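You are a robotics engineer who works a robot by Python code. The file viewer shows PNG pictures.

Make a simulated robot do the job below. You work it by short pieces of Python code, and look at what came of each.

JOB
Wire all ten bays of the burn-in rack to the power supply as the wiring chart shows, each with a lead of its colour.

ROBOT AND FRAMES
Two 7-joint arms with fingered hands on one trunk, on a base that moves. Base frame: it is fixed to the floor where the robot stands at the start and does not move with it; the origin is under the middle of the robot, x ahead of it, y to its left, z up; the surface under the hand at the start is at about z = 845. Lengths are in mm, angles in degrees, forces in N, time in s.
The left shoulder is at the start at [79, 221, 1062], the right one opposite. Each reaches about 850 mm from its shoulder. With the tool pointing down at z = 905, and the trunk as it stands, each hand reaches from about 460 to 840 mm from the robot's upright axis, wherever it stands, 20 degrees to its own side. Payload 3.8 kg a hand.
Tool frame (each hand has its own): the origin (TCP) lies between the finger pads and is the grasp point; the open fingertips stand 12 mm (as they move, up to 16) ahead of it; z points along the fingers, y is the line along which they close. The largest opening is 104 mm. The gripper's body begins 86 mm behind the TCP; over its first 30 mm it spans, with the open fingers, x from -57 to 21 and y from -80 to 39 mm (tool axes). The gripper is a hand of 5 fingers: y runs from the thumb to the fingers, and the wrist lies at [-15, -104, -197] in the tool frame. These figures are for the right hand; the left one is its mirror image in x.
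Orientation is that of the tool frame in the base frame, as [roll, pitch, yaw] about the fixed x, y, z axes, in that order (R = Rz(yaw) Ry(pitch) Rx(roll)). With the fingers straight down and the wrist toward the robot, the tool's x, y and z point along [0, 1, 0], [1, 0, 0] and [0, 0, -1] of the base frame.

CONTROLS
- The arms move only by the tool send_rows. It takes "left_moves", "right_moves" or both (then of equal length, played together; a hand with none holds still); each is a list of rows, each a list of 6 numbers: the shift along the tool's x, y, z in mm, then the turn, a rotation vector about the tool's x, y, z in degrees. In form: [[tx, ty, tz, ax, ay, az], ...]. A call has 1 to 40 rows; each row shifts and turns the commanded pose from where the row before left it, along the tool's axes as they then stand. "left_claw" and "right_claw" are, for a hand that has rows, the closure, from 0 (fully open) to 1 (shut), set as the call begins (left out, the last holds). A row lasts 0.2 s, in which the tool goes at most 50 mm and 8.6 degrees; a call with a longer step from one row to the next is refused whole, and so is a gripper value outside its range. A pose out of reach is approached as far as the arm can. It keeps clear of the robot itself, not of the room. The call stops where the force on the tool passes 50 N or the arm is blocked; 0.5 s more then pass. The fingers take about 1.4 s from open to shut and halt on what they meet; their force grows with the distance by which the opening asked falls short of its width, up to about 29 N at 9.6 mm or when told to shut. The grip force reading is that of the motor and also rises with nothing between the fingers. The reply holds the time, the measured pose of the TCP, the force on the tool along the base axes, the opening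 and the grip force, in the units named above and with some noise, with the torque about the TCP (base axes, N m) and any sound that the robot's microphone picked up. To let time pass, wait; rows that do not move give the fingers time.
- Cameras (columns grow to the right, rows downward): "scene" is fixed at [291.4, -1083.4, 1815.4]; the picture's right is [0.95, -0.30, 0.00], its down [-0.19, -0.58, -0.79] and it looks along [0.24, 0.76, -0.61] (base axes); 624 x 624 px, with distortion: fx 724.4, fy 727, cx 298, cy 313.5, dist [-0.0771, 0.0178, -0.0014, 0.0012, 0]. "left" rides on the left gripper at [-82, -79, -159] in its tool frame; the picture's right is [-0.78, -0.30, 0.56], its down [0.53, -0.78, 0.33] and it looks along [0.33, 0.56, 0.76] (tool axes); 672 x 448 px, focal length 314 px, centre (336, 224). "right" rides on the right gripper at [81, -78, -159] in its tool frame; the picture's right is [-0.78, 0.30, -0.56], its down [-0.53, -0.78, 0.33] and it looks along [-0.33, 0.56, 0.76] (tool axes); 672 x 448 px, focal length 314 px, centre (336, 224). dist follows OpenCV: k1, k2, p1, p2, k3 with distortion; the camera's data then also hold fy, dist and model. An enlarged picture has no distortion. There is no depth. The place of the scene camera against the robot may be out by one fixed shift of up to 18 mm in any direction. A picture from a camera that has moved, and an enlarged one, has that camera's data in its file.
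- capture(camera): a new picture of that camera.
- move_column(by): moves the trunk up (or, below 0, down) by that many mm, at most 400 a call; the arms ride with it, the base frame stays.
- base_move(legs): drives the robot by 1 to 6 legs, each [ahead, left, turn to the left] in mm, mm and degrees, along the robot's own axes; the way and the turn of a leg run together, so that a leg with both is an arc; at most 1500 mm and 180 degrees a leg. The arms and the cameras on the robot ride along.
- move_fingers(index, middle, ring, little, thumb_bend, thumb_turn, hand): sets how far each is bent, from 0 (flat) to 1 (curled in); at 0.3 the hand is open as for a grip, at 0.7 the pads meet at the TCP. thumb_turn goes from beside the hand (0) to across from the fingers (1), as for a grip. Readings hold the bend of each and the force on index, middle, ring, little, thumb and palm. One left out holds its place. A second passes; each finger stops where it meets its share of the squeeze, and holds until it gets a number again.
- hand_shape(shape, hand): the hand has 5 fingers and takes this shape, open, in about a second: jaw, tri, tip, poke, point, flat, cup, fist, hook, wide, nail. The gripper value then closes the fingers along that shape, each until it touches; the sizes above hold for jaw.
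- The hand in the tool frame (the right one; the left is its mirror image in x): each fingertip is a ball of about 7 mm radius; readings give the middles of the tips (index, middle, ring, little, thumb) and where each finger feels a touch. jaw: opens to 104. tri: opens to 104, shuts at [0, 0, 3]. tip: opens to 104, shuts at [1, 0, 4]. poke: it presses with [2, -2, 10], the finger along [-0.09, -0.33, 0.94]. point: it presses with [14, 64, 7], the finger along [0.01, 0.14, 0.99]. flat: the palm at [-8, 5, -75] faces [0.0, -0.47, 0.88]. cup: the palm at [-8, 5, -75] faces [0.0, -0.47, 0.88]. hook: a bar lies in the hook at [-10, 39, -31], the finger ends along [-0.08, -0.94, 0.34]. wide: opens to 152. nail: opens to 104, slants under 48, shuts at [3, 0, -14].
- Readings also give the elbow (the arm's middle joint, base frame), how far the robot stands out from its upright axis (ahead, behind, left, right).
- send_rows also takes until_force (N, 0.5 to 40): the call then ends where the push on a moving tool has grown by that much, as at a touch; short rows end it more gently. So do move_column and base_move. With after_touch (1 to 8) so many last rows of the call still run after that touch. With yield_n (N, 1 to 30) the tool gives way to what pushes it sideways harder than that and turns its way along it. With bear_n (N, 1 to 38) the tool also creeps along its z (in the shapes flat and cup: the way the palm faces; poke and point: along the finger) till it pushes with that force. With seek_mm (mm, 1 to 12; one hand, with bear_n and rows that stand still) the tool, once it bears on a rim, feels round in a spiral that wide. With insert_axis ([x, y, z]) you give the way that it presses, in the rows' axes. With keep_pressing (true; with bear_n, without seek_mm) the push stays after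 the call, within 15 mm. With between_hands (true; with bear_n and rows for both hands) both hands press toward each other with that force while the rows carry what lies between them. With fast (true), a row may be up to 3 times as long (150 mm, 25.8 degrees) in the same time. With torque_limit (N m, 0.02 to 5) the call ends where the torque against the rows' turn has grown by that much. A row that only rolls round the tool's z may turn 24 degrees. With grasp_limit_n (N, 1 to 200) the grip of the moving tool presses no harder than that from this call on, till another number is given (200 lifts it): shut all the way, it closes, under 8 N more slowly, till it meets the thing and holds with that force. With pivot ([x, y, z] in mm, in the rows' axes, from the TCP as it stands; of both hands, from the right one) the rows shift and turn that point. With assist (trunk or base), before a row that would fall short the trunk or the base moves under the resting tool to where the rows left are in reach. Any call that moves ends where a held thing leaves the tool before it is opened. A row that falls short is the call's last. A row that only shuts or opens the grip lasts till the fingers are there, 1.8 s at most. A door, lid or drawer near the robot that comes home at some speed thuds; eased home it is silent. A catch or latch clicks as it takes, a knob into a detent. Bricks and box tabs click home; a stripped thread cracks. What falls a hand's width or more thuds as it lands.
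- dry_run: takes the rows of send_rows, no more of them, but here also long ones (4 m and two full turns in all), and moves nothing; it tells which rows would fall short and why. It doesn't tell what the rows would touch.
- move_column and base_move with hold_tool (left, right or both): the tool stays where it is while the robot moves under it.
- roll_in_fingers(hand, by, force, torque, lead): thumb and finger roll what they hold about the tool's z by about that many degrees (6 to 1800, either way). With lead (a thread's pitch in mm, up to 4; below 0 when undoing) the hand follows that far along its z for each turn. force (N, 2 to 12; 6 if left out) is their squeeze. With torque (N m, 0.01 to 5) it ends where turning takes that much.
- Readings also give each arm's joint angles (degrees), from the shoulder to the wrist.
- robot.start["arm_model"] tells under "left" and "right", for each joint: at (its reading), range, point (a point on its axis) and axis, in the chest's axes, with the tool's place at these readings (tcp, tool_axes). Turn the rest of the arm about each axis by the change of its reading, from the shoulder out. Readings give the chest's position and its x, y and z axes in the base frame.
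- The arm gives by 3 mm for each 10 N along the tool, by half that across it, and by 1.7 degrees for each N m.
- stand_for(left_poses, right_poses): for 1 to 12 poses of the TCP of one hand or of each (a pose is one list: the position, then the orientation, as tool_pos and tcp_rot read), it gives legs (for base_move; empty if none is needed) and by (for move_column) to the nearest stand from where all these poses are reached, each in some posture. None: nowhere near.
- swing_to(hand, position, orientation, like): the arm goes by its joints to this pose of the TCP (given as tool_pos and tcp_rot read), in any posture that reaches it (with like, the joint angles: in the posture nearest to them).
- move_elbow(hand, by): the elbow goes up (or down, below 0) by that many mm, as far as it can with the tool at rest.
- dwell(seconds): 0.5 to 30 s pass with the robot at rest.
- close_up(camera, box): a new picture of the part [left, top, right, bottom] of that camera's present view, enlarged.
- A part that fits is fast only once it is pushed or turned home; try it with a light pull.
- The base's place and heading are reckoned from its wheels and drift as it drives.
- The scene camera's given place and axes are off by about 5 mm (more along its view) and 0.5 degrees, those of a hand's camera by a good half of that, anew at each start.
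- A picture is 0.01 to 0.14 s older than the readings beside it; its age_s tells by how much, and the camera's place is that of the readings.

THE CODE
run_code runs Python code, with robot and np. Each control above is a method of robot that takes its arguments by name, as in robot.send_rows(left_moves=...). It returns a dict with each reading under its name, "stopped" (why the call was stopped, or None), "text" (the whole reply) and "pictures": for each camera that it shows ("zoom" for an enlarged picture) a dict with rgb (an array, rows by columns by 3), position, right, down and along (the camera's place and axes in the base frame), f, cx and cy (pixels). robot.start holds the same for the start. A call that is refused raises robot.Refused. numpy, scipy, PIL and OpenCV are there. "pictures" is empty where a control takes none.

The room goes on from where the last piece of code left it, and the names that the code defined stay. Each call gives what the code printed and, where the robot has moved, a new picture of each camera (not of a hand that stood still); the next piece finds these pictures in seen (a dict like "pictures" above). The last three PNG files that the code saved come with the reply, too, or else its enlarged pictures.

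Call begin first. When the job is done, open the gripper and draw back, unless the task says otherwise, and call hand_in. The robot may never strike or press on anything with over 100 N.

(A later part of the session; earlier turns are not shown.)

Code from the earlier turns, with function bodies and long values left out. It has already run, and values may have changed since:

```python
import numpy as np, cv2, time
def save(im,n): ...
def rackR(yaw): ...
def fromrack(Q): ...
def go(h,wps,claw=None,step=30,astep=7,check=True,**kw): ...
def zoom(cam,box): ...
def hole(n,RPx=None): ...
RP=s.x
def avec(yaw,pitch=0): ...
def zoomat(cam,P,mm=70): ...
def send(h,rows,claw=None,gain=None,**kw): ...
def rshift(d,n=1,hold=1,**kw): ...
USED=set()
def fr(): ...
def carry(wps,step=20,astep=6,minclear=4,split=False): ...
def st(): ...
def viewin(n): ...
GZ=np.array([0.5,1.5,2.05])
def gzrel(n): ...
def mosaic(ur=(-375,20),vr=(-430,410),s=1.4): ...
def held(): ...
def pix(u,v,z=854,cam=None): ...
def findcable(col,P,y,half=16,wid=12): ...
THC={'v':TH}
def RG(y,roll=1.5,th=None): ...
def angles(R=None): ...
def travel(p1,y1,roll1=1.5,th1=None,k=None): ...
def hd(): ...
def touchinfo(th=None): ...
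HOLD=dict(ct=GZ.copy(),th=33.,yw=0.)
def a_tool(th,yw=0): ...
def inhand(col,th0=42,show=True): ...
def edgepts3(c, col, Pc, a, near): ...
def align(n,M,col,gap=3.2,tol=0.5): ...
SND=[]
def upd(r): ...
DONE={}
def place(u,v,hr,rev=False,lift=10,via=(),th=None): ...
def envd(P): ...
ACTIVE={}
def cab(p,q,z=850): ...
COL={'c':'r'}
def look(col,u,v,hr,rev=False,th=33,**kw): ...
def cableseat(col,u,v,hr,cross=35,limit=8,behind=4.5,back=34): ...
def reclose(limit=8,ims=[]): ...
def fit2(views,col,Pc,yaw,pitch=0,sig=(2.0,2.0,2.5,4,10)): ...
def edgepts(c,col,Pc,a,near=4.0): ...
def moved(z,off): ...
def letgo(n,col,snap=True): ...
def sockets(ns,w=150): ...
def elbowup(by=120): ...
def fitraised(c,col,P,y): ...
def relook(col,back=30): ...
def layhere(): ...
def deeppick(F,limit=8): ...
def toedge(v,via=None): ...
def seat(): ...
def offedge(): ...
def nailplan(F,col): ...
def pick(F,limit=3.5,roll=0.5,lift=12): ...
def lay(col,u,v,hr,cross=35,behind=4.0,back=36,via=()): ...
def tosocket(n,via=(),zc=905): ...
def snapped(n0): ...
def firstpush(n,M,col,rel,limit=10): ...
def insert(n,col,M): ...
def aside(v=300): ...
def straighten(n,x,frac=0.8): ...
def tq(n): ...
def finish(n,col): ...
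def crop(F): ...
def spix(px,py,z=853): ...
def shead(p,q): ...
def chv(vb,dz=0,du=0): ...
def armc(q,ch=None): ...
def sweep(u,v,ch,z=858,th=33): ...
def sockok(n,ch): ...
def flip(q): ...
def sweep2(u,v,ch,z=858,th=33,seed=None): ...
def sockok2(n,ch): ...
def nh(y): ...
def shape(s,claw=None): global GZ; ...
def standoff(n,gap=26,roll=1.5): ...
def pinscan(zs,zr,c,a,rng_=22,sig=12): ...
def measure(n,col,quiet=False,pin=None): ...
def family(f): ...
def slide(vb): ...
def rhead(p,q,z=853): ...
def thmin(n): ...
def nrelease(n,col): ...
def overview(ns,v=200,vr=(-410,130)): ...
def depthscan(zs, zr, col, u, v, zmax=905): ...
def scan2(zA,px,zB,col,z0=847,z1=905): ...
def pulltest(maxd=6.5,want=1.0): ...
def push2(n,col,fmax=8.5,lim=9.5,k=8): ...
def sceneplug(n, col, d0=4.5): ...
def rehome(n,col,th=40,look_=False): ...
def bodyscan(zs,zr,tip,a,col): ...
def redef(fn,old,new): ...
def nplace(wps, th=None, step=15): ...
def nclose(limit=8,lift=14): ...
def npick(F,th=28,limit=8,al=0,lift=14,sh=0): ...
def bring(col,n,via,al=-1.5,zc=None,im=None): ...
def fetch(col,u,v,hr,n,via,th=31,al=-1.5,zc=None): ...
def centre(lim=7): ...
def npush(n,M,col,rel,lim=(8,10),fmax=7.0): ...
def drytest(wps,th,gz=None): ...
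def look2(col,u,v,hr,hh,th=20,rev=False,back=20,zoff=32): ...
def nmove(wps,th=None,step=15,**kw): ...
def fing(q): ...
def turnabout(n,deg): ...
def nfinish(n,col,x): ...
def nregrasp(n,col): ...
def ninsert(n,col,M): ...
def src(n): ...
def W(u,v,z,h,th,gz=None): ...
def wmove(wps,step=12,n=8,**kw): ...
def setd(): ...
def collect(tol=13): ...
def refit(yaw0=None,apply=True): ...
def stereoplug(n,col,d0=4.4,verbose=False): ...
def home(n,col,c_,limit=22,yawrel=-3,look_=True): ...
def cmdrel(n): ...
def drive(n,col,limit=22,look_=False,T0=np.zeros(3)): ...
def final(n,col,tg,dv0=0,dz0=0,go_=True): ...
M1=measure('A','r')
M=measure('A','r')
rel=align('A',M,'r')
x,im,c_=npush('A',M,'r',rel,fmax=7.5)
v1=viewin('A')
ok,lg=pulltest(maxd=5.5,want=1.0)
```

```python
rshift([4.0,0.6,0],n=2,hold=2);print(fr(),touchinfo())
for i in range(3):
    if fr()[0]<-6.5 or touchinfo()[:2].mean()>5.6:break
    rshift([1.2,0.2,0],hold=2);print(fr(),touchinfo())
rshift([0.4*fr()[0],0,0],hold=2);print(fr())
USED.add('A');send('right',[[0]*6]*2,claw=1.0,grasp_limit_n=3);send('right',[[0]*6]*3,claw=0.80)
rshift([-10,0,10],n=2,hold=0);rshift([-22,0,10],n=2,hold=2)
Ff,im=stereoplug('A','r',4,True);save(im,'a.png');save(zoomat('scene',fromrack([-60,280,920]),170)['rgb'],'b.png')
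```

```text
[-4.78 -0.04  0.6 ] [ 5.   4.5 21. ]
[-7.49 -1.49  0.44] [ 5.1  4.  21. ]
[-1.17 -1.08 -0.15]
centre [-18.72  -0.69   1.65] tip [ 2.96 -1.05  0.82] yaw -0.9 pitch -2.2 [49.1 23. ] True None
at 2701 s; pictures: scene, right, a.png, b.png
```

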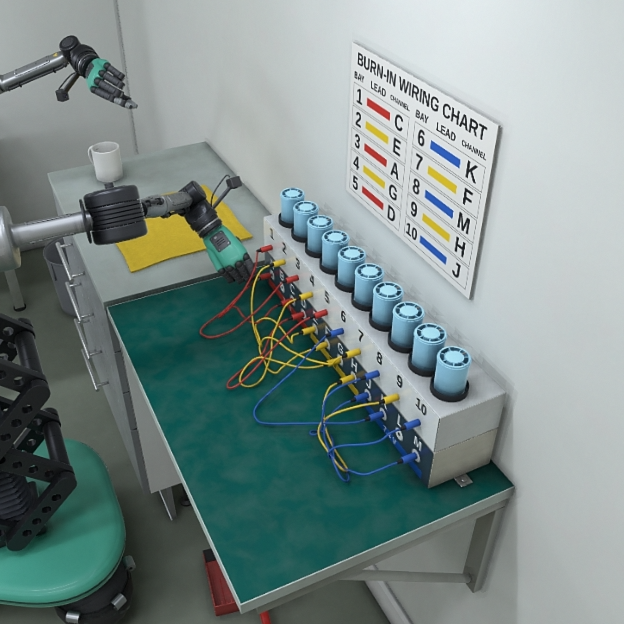

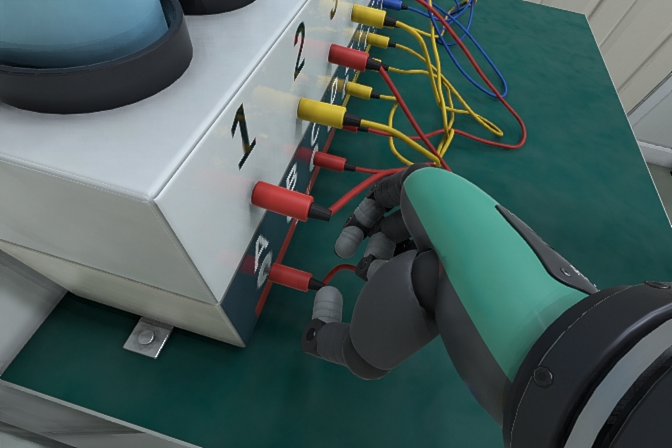

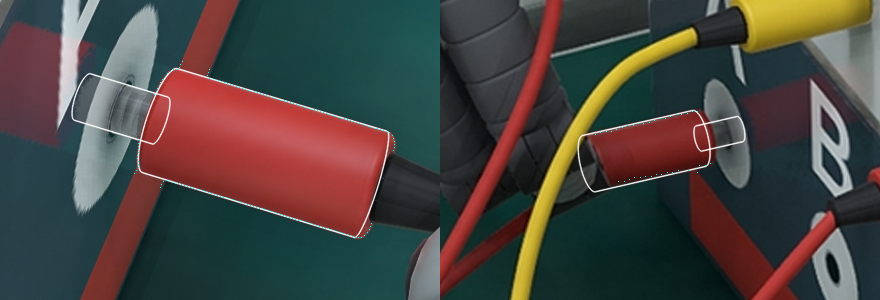

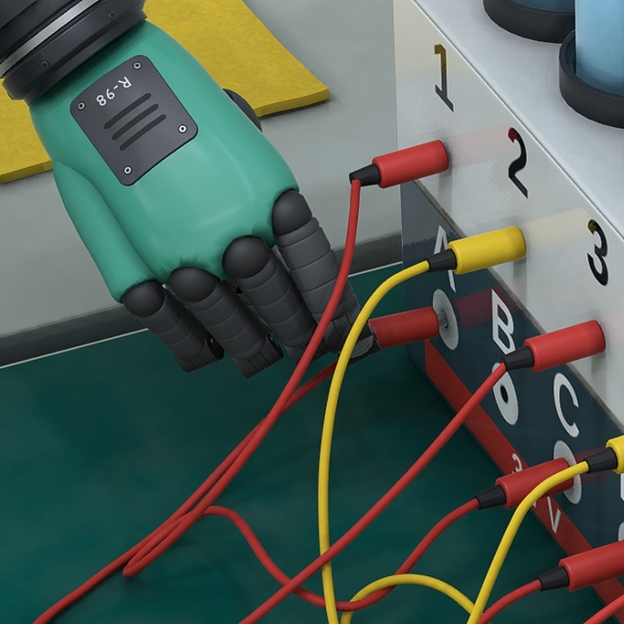

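```python
rshift([3,0,11],n=2,hold=1);shape('tip',0.82);print(cmdrel('A'),fr());THC['v']=40
Rg=RG(RP[2]-3,1.5,40);H=hole('A');Rr=rackR(RP[2])
go('right',[(H+Rr@np.array([-33,0,18])-Rg@GZ,Rg)],step=5,astep=3,check=False);send('right',[[0]*6]*2);print(fr())
Ff,im=stereoplug('A','r',4,True);save(im,'a.png');save(zoomat('scene',fromrack([-60,280,920]),170)['rgb'],'b.png');print(gzrel('A'),cmdrel('A'))
```

```text
[-40.88  -1.91  19.81] [-0.07 -0.04  0.06]
[ 0.36 -0.17 -0.22]
centre [-19.     0.93   0.47] tip [ 2.69  0.56 -0.22] yaw -1.0 pitch -1.8 [29.4 12.3] True None
[-30.24   2.2   18.51] [-33.13   0.07  18.01]
at 2708 s; pictures: scene, right, a.png, b.png
```

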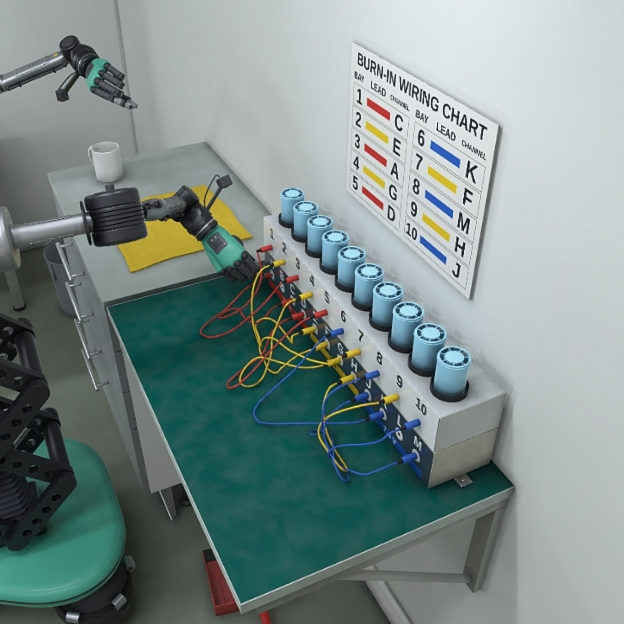

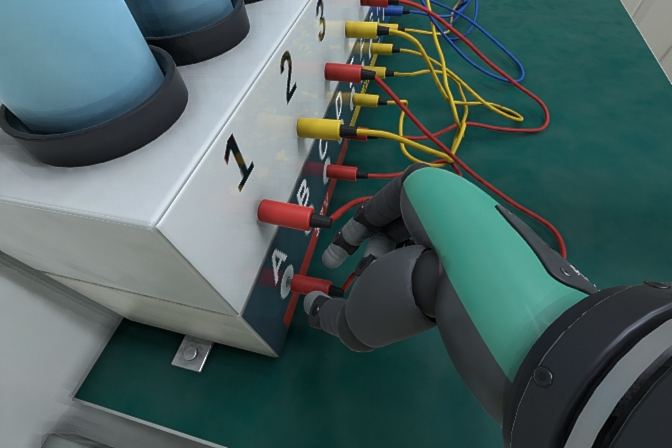

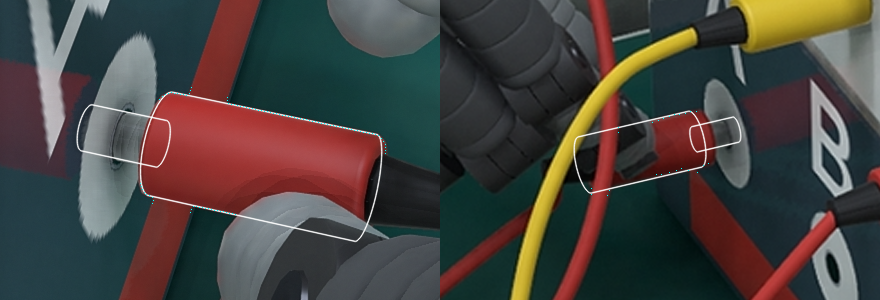

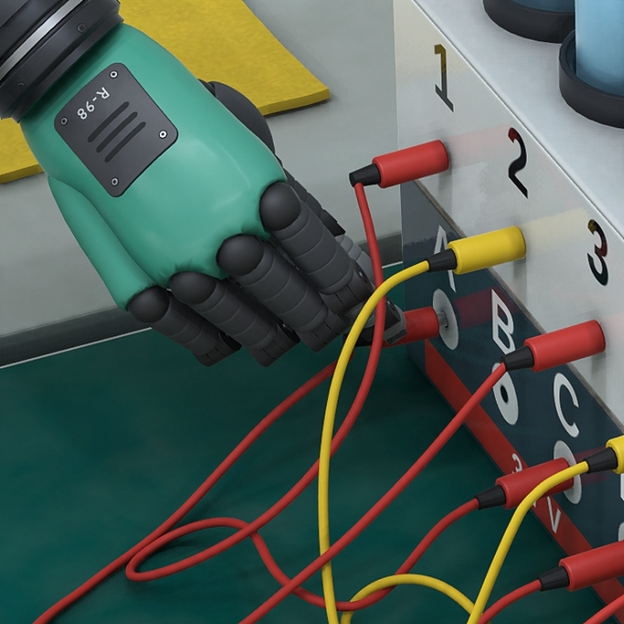

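```python
n='A';tg=np.array([-26.8,-0.6,1.3]);c=cmdrel(n);rshift(tg-c+[0,0,10],n=2,hold=0);rshift([0,0,-10],n=2,hold=2);print(gzrel(n),cmdrel(n),fr())
save(zoomat('right',hole('A')-avec(RP[2])*20,110)['rgb'],'b.png')
T0=tq(n);m=centre();print(m,gzrel(n),fr())
rshift([1.5,float(np.clip(0.4*fr()[1],-0.8,0.8))-0.2,-0.3],n=2,hold=2,grasp_limit_n=10);st()
Ff,im=stereoplug(n,'r',4.3);save(im,'a.png')
```

```text
[-23.43  -1.22   0.4 ] [-26.56  -0.9    1.16] [-0.24 -0.17 -0.06]
   touch [ 0.9  0.1 23.1]
0.5166666666666667 [-23.64  -1.37   0.47] [-0.64 -0.29 -0.09]
[-1.07  0.11  0.28] [ 0.   0.1 22.5] [9.2, 0.1, 0.0, 0.0, 9.6, 0.0] 7.9 [1.3, 11.2, 4.1] [0.3, -11.3, 3.0] None
centre [-20.1   -1.54   1.11] tip [ 1.58 -0.98  0.48] yaw 1.5 pitch -1.7 [16.7  8.7] True None
at 2714 s; pictures: scene, right, b.png, a.png
```

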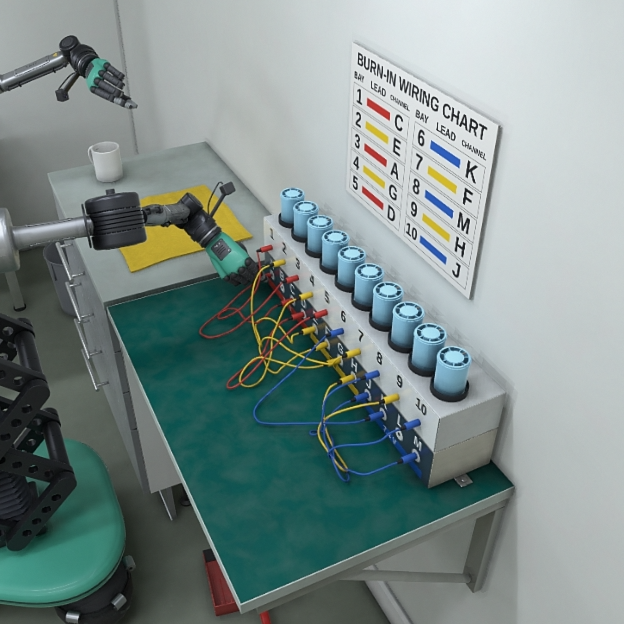

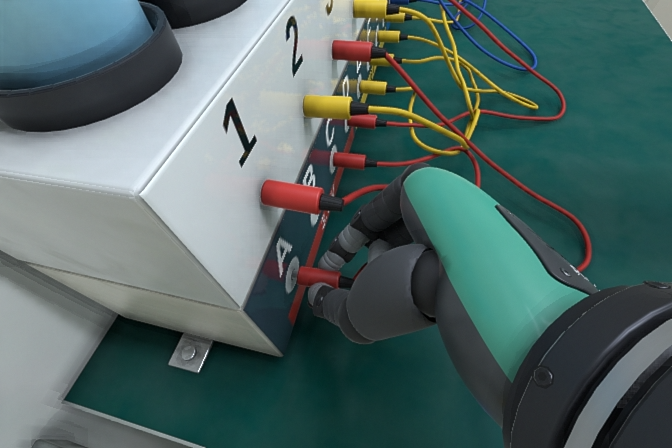

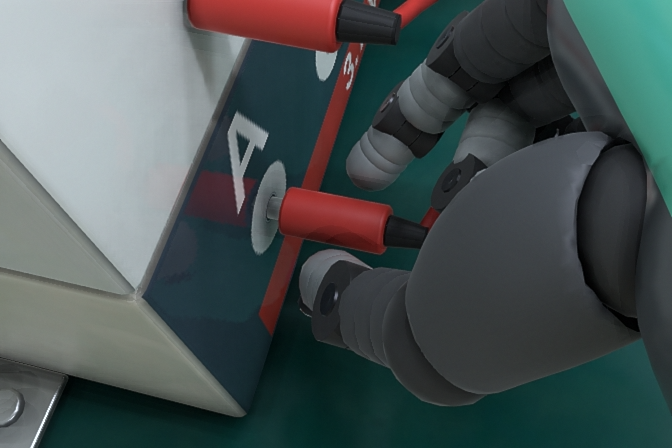

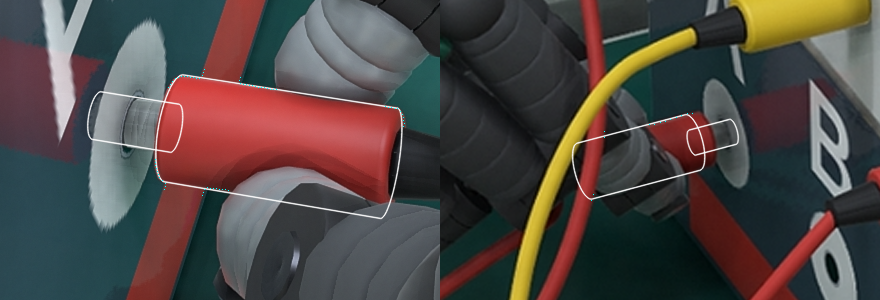

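```python
redef(letgo,"rshift([-8,0,22],n=2,hold=0);rshift([-45,0,45],n=2,hold=0)","rshift([-12,0,18],n=3,hold=1)")
rshift([0,0.3,-0.4],hold=1);drive('A','r',look_=True,T0=T0*0.5);print(DONE['A'],fr())
save(zoomat('scene',fromrack([-60,280,920]),170)['rgb'],'a.png')
```

```text
regrip [-0.8 -0.2 20.8] snap False max -13.7
    ([-1.8, -1.0, 0.2], [-25.3, -1.2, 0.5])
    ([-6.9, -0.4, 0.2], [-9.0, -1.0], 2.8, [0.3, -0.3, 19.6], [-22.1, -1.8, 0.8])
    ([-9.5, -1.2, 0.8], [5.0, 21.0], 2.1, [0.4, 1.7, 20.1], [-20.9, -1.6, 1.0])
    ([-12.6, -1.4, 0.1], [-41.0, 13.0], 2.6, [0.6, 1.6, 20.1], [-19.6, -1.8, 1.5])
    ([-12.9, -1.2, -0.1], [-4.0, 8.0], 2.6, [0.7, 0.5, 20.1], [-19.3, -2.0, 1.6])
    ([-11.8, -0.3, -0.5], [-22.0, -48.0], 4.7, [0.3, -1.5, 18.7], [-18.8, -2.3, 1.8])
    ([-11.7, -0.0, 0.8], [27.0, -53.0], 4.5, [1.4, -1.1, 18.4], [-17.5, -1.7, 1.8])
    ([-13.3, -0.7, 1.3], [18.0, -44.0], 5.4, [0.2, -0.2, 19.6], [-16.2, -1.0, 1.9])
    ([-13.7, -0.5, 1.8], [10.0, -98.0], 6.5, [0.1, -0.6, 19.9], [-15.8, -1.0, 2.5])
Traceback (most recent call last):
  File "code294", line 2, in <module>
    rshift([0,0.3,-0.4],hold=1);drive('A','r',look_=True,T0=T0*0.5);print(DONE['A'],fr())
                                ~~~~~^^^^^^^^^^^^^^^^^^^^^^^^^^^^^^
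  File "code268", line 15, in drive
    if not snapped(n0): save(viewin(n),'a.png');raise RuntimeError('no snap')
                                                ^^^^^^^^^^^^^^^^^^^^^^^^^^^^^
RuntimeError: no snap
at 2721 s; pictures: scene, right, a.png
```

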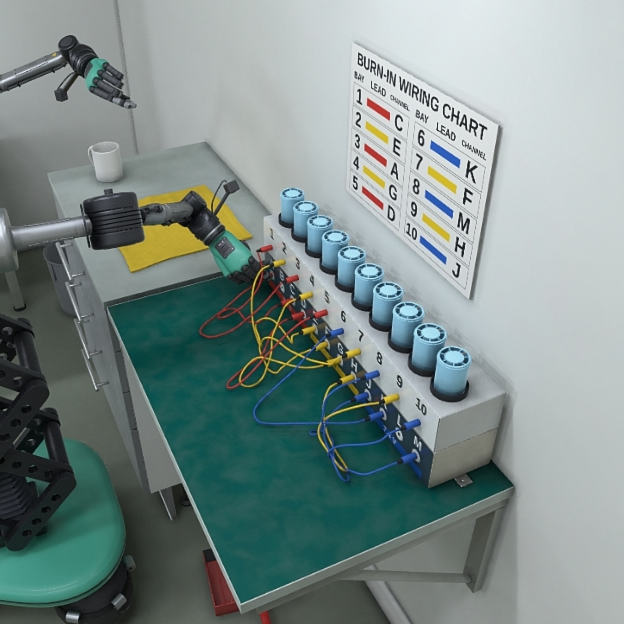

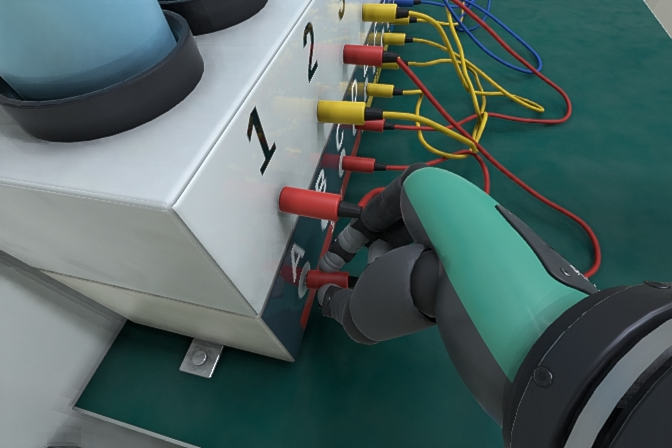

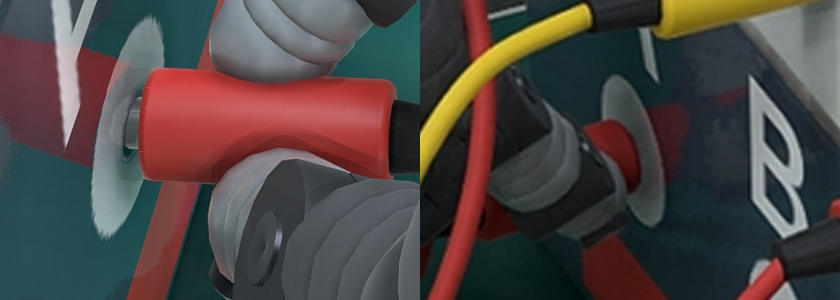

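```python
n0=len(SND);rshift([-1.5,0.8,0],hold=2);print(fr(),tq('A'),touchinfo())
for i in range(2):
    if snapped(n0):break
    rshift([0,1.0,0],hold=2);print(fr(),tq('A'),touchinfo(),cmdrel('A'))
Ff,im=stereoplug('A','r',7);save(np.hstack([im,viewin('A')[:,:420]]),'a.png');print(snapped(n0))
```

```text
[-10.02  -0.98   1.53] [-23.   0. -85.] [ 0.9 -0.9 19.9]
[-9.97 -2.31  1.28] [ -4.   4. -47.] [ 1.5 -0.4 19.3] [-17.31   0.18   2.89]
[-8.98 -3.23  2.55] [ -1. -18. -63.] [ 0.1  0.2 19.3] [-17.35   0.68   2.91]
centre [-14.78  -1.19   1.94] tip [ 6.53 -0.76 -2.14] yaw 1.2 pitch -10.8 [11.7 11.6] True None
False
at 2723 s; pictures: scene, a.png
```

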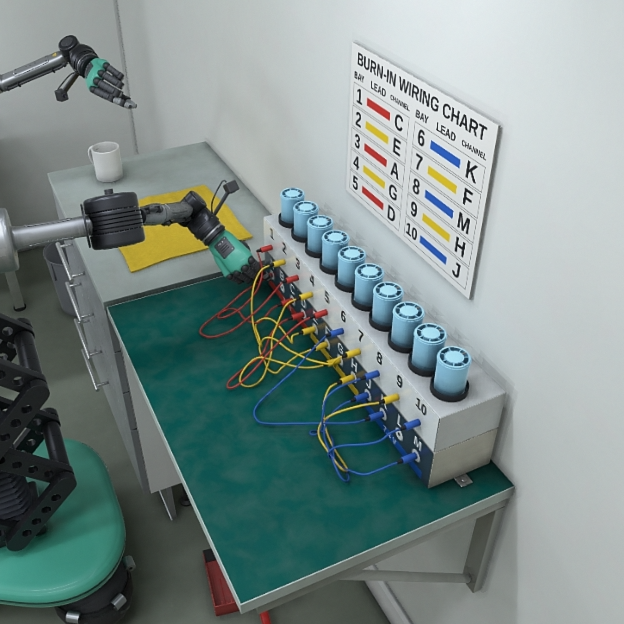

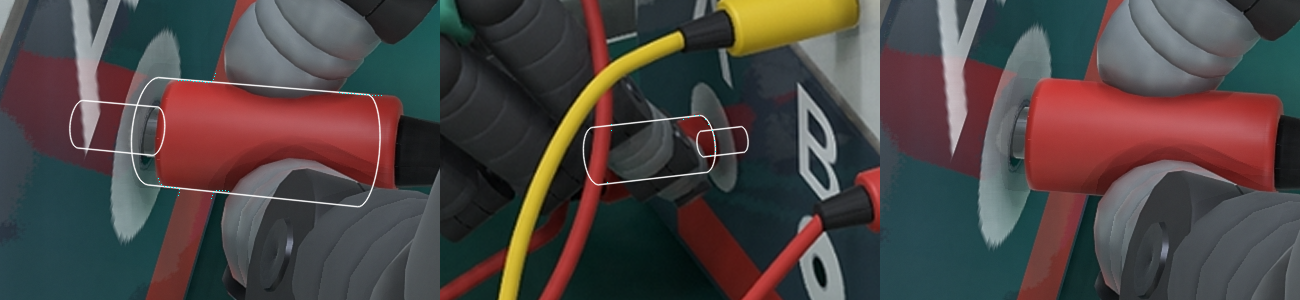

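```python
rshift([-3.0,-1.7,-1.0],n=2,hold=1);print(fr())
rshift([0.4*fr()[0],0,0],hold=1,grasp_limit_n=4);send('right',[[0]*6]*2,claw=0.82);print(fr())
rshift([-22,0,12],n=3,hold=2)
Ff,im=stereoplug('A','r',7,True);save(im,'a.png');save(zoomat('scene',fromrack([-60,280,920]),170)['rgb'],'b.png');print(gzrel('A'),cmdrel('A'))
```

```text
[-6.37 -1.85  3.2 ]
[-1.08 -0.3   0.39]
centre [-16.31  -1.1   -0.61] tip [ 5.36 -0.67  0.44] yaw 1.1 pitch 2.8 [35.5 20.4] True None
[-37.72  -0.88  13.7 ] [-43.58  -1.07  13.9 ]
at 2727 s; pictures: scene, right, a.png, b.png
```

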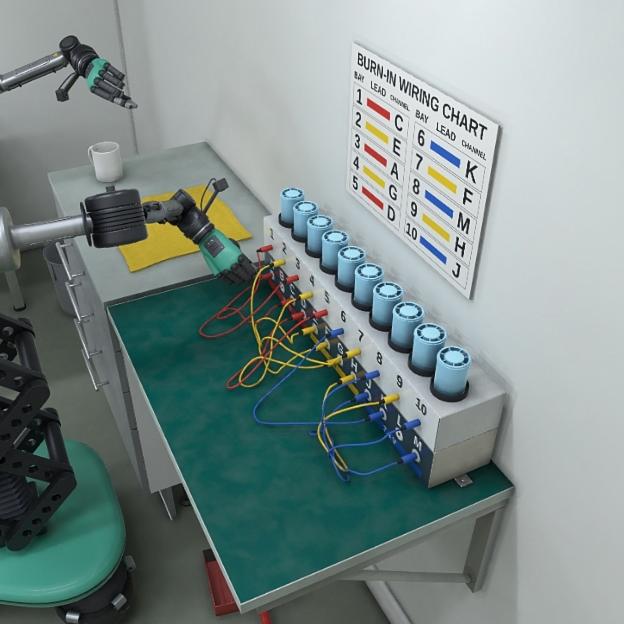

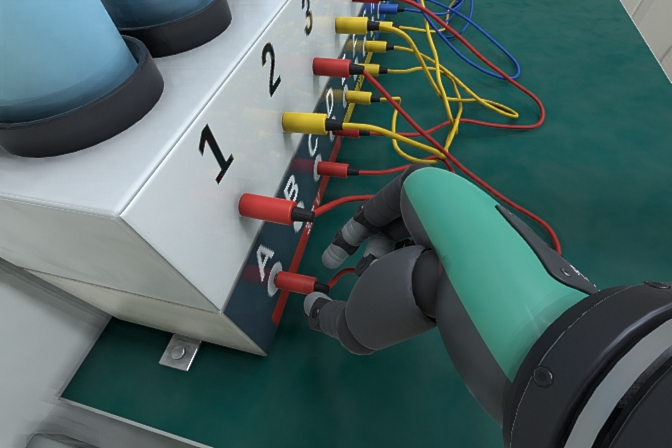

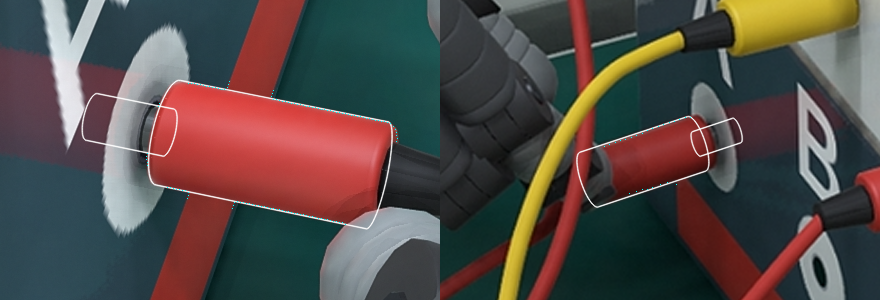

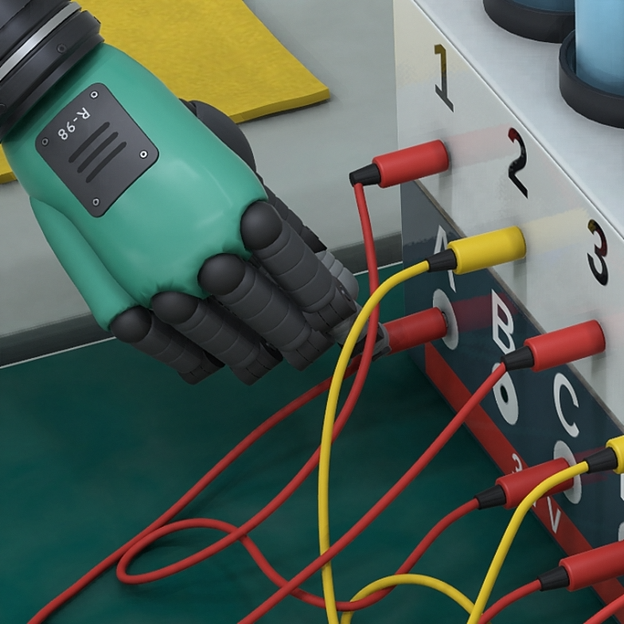

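```python
n='A';tg=np.array([-25.0,-0.8,-0.2]);c=cmdrel(n);rshift(tg-c+[0,0,10],n=2,hold=0);rshift([0,0,-10],n=2,hold=2);print(gzrel(n),cmdrel(n),fr())
T0=tq(n);m=centre();print(m,gzrel(n),cmdrel(n),fr())
rshift([1.0,float(np.clip(0.4*fr()[1],-0.8,0.8)),0.6],n=2,hold=2,grasp_limit_n=10);st()
Ff,im=stereoplug(n,'r',6.5);save(im,'a.png')
```

```text
[-19.08   0.7   -0.06] [-23.9   -0.5   -0.64] [ 0.21 -0.29  0.23]
   touch [ 0.2 -0.4 22.7]
-0.13333333333333336 [-19.18   0.37   0.03] [-23.9   -0.5   -0.64] [-0.87 -1.35 -0.12]
[-2.85 -1.62  0.54] [-0.1 -0.6 22.3] [9.8, 0.0, 0.0, 0.0, 8.5, 0.0] 6.4 [1.8, 10.1, 5.0] [-0.4, -12.2, 2.1] None
centre [-14.42  -0.59   0.2 ] tip [ 7.27 -0.67 -0.3 ] yaw -0.2 pitch -1.3 [ 9.2 16.2] True None
at 2732 s; pictures: scene, right, a.png
```

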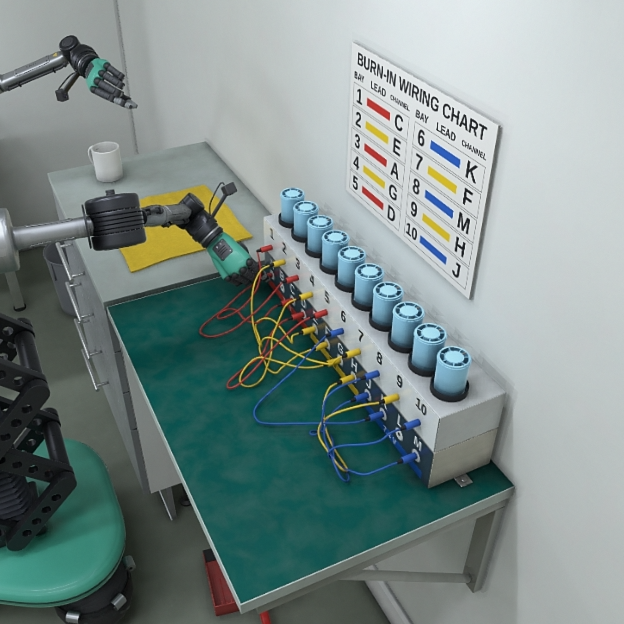

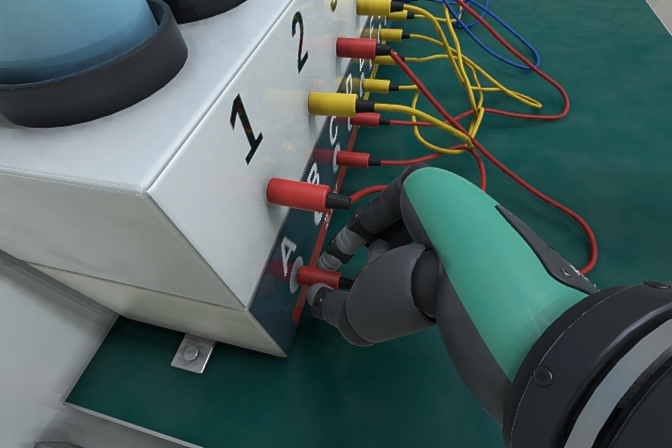

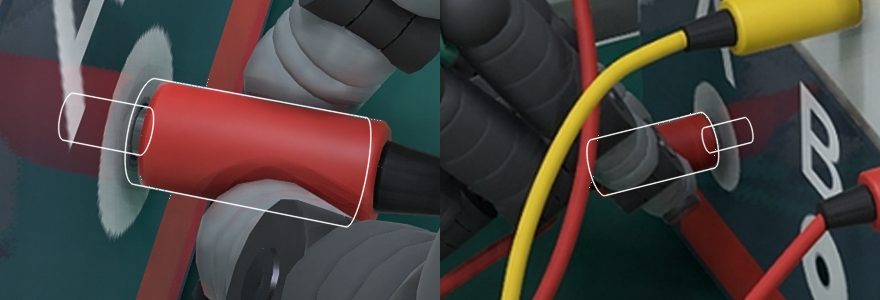

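```python
rshift([0,-0.8,-0.3],hold=1);send('right',[[0]*6]*4,claw=1.0,grasp_limit_n=22);n0=len(SND);print(fr(),touchinfo())
for i in range(10):
    f=fr();dv=float(np.clip(0.2*f[1],-0.5,0.5)) if abs(f[1])>0.9 else 0
    r=rshift([2.0 if f[0]>-8 else 1.3 if f[0]>-12 else 0.8,dv,-0.1],hold=2);tp=r['right_fingertips'];ti=touchinfo()
    print(np.round(fr(),1),tq('A'),round(tp[0][0]-tp[4][0],1),ti,np.round(cmdrel('A'),1))
    if snapped(n0) or r['stopped'] or fr()[0]<-18 or not held() or ti is None or abs(ti[:2].mean())>2.6 or tp[0][0]-tp[4][0]>6:break
print('snap',snapped(n0))
if snapped(n0): letgo('A','r');print(DONE['A'])
save(viewin('A'),'a.png');save(zoomat('scene',fromrack([-60,280,920]),170)['rgb'],'b.png')
```

```text
[-2.19 -0.76  0.18] [-0.8  1.3 19.6]
[-5.  -0.4  0.3] [  6.  59. -47.] 0.1 [-1.   0.2 19.6] [-20.6  -1.5  -1.1]
[-7.2 -1.8  0.7] [ 2.  7. 41.] 0.9 [-0.8 -0.5 19.5] [-18.9  -1.5  -1. ]
SOUND ['heard: snap']
[-7.7 -0.8  0. ] [ -1. -14. -10.] 0.9 [-0.6  0.4 19.5] [-17.2  -1.7  -1.1]
snap True
pull 4.1 then [5.99 4.32 2.37]
('r', True, np.float64(6.0))
at 2740 s; pictures: scene, right, a.png, b.png
```

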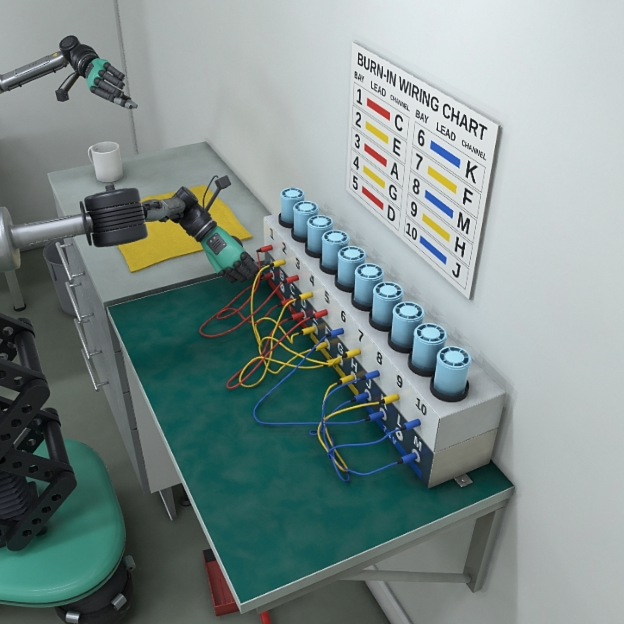

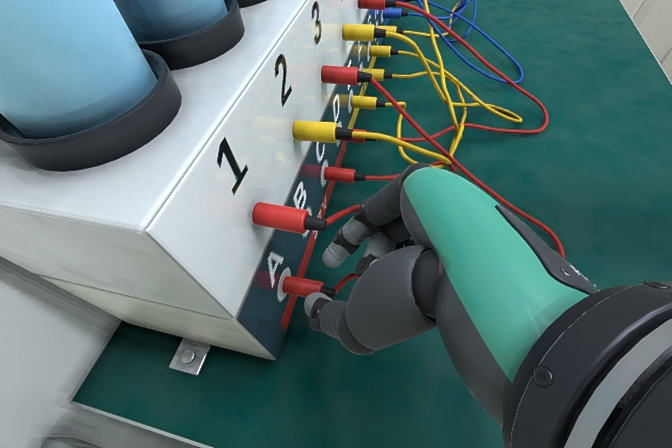

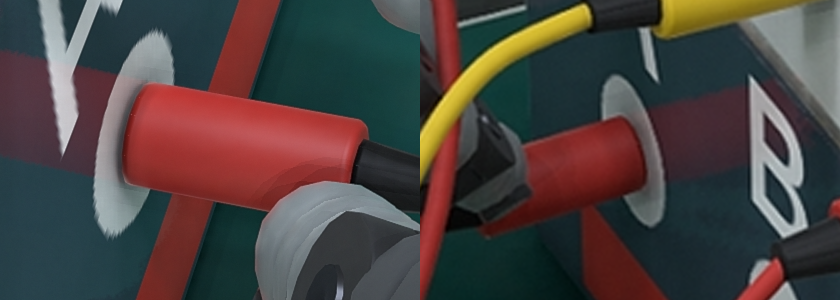

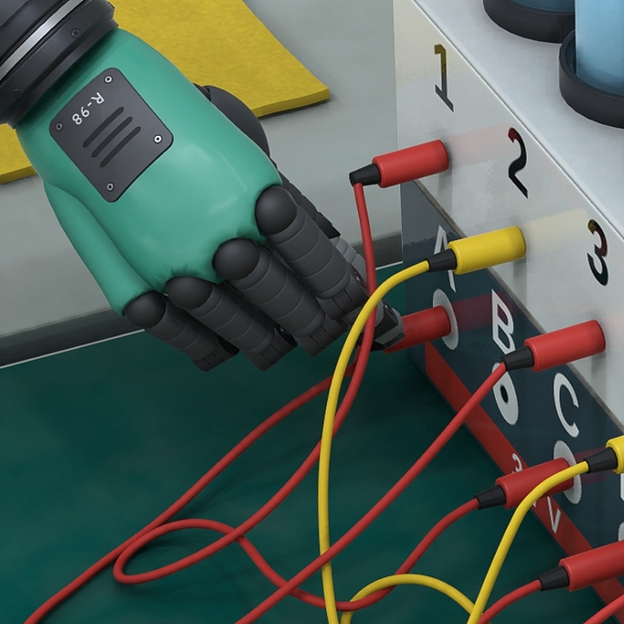

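```python
for d in ([-10,15,6],[-12,25,3],[-30,10,5],[-50,0,25]):
    r=rshift(d,n=3,hold=2,until_force=3);print(np.round(cmdrel('A')),fr(),r['stopped'])
    if r['stopped']:break
save(zoomat('scene',fromrack([-100,250,900]),260)['rgb'],'a.png')
```

```text
[-45.  14.  23.] [-0.09 -0.55 -0.12] None
[-57.  39.  26.] [-0.15  0.01 -0.13] None
[-87.  48.  31.] [-0.34  0.08  0.46] None
[-137.   48.   57.] [ 0.05 -0.19  0.19] None
at 2748 s; pictures: scene, right, a.png
```

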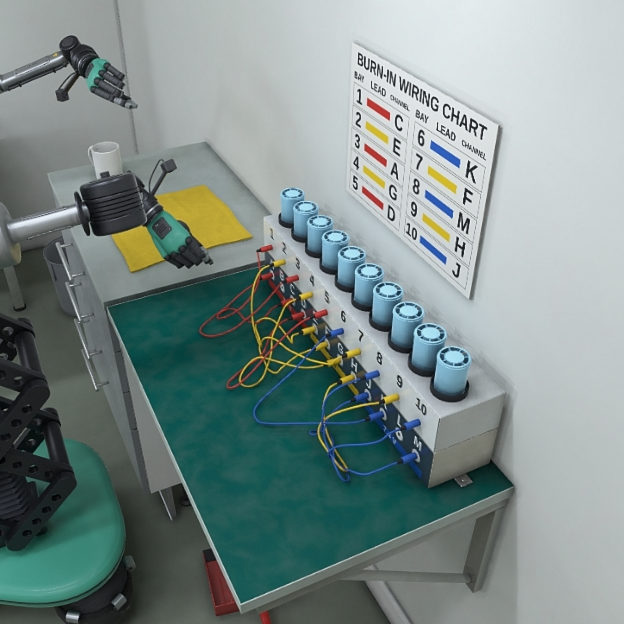

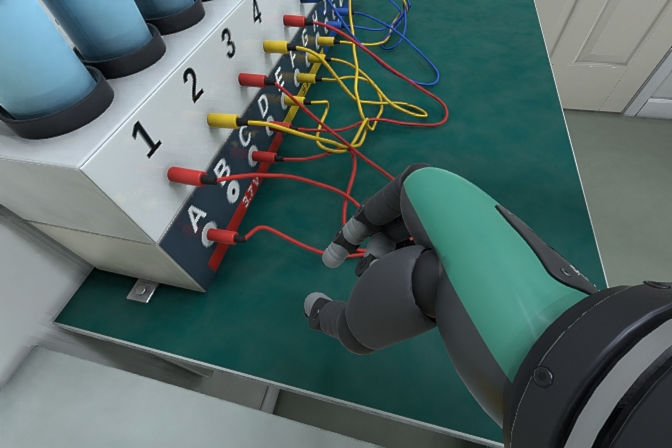

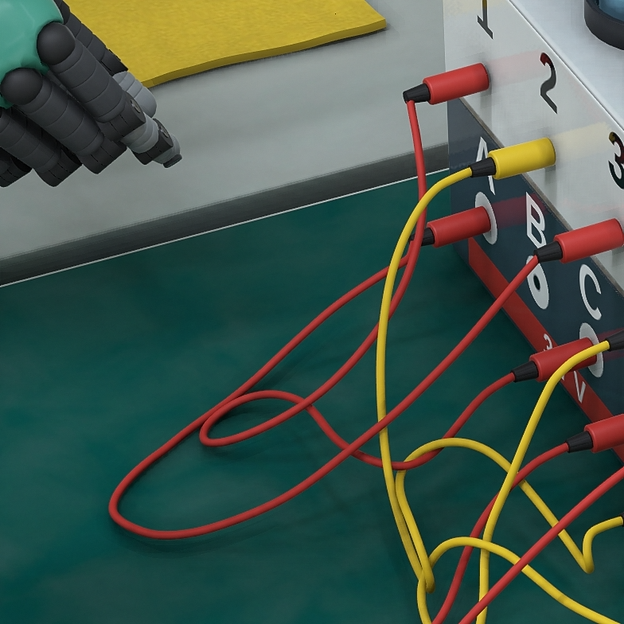

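```python
carry([W(-200,340,1050,-2,40),W(-230,380,1130,10,40)],step=35)
s=sockets([str(i) for i in range(1,11)]+list('ACDEFGHJKM'));save(s,'a.png')
save(zoom('scene',[340,30,520,300])['rgb'] if False else zoom('scene',[290,30,560,300])['rgb'],'b.png')
save(mosaic((-300,20),(-400,400),1.7),'c.png')
```

```text
at 2750 s; pictures: scene, right, a.png, b.png, c.png
```

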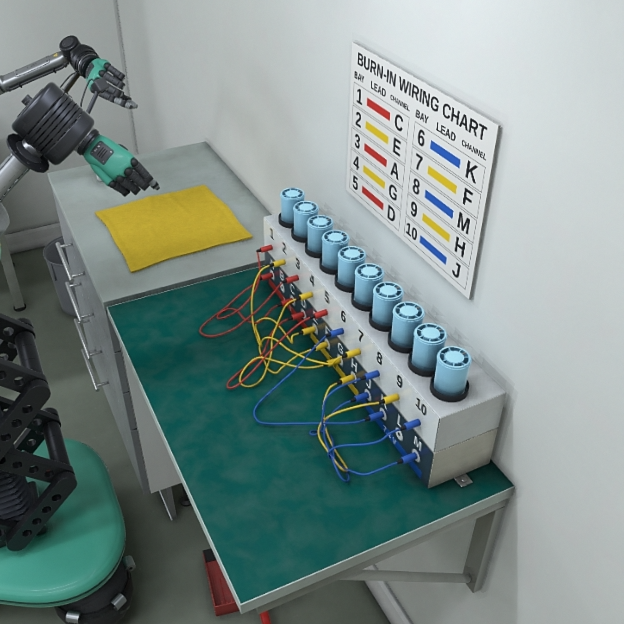

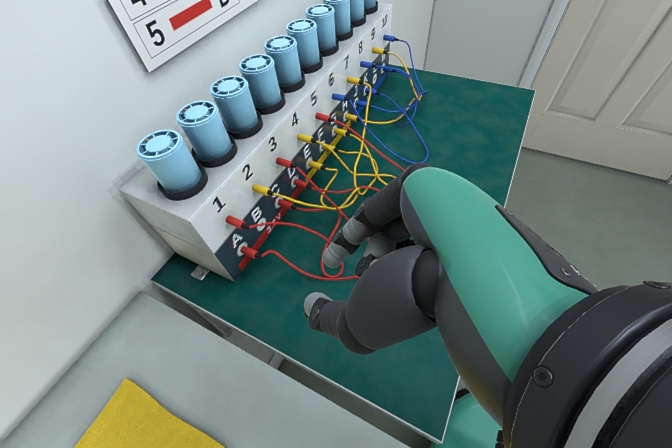

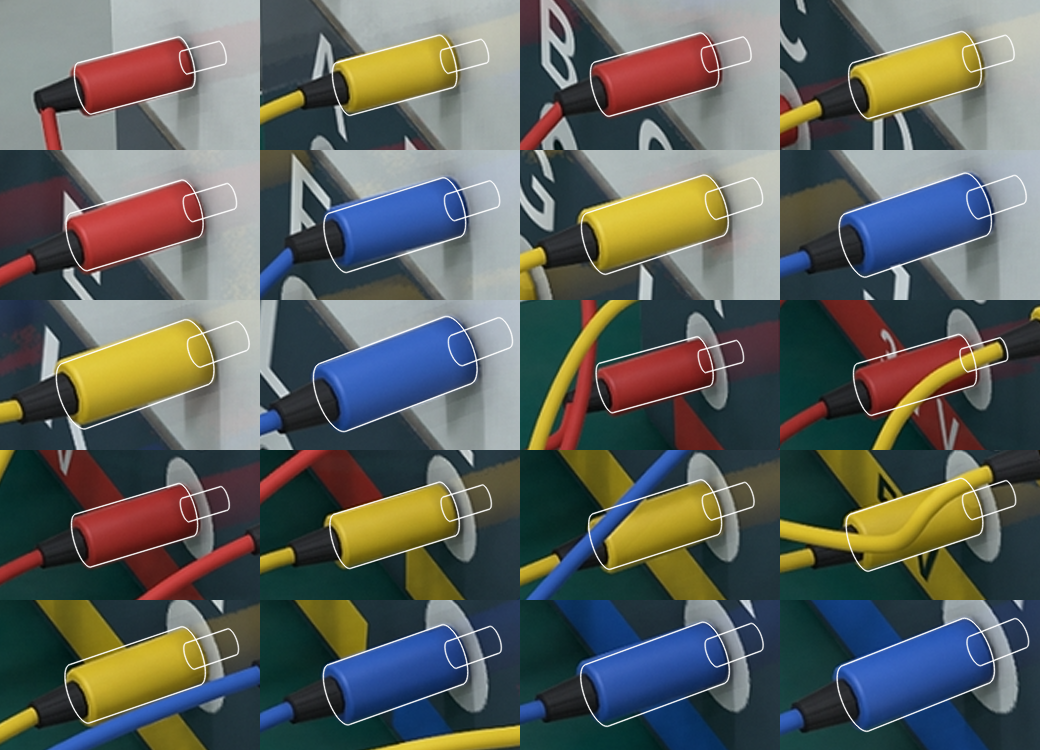

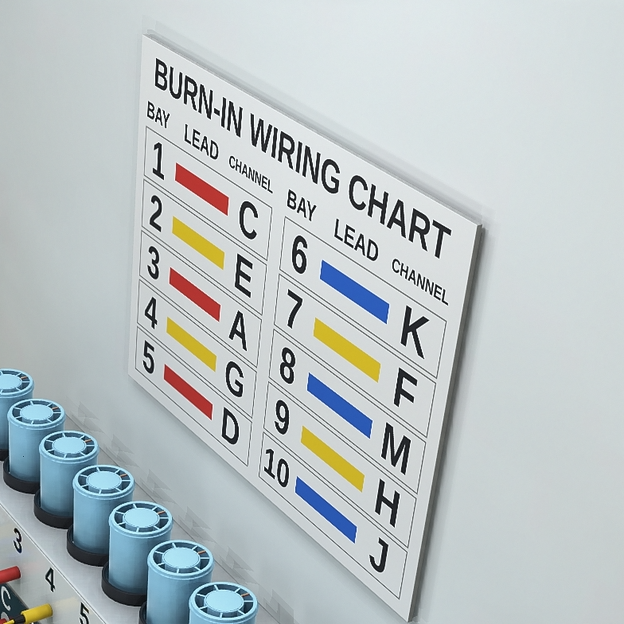

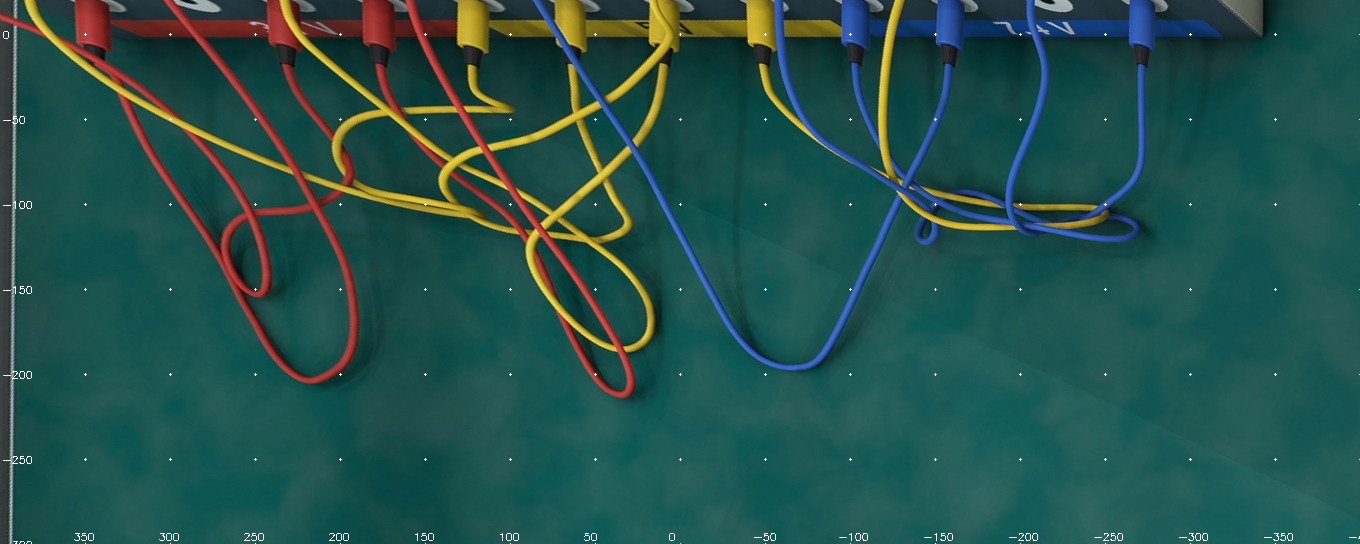

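```python
carry([W(-240,230,1090,10,40),W(-215,90,1030,10,42)],step=35);send('right',[[0]*6])
a=zoomat('right',fromrack([-90,110,870]),260)['rgb'];b=zoomat('right',fromrack([-100,125,858]),100)['rgb'];save(np.hstack([a,b]),'a.png')
carry([W(-230,-130,1010,-5,42)],step=35);send('right',[[0]*6])
a=zoomat('right',fromrack([-80,-200,880]),260)['rgb'];b=zoomat('right',fromrack([-105,-205,858]),130)['rgb'];save(np.hstack([a,b]),'b.png')
save(np.hstack([zoomat('scene',fromrack([-90,-205,875]),200)['rgb'],zoomat('scene',fromrack([-100,110,865]),190)['rgb']]),'c.png')
```

```text
at 2755 s; pictures: scene, right, a.png, b.png, c.png
```

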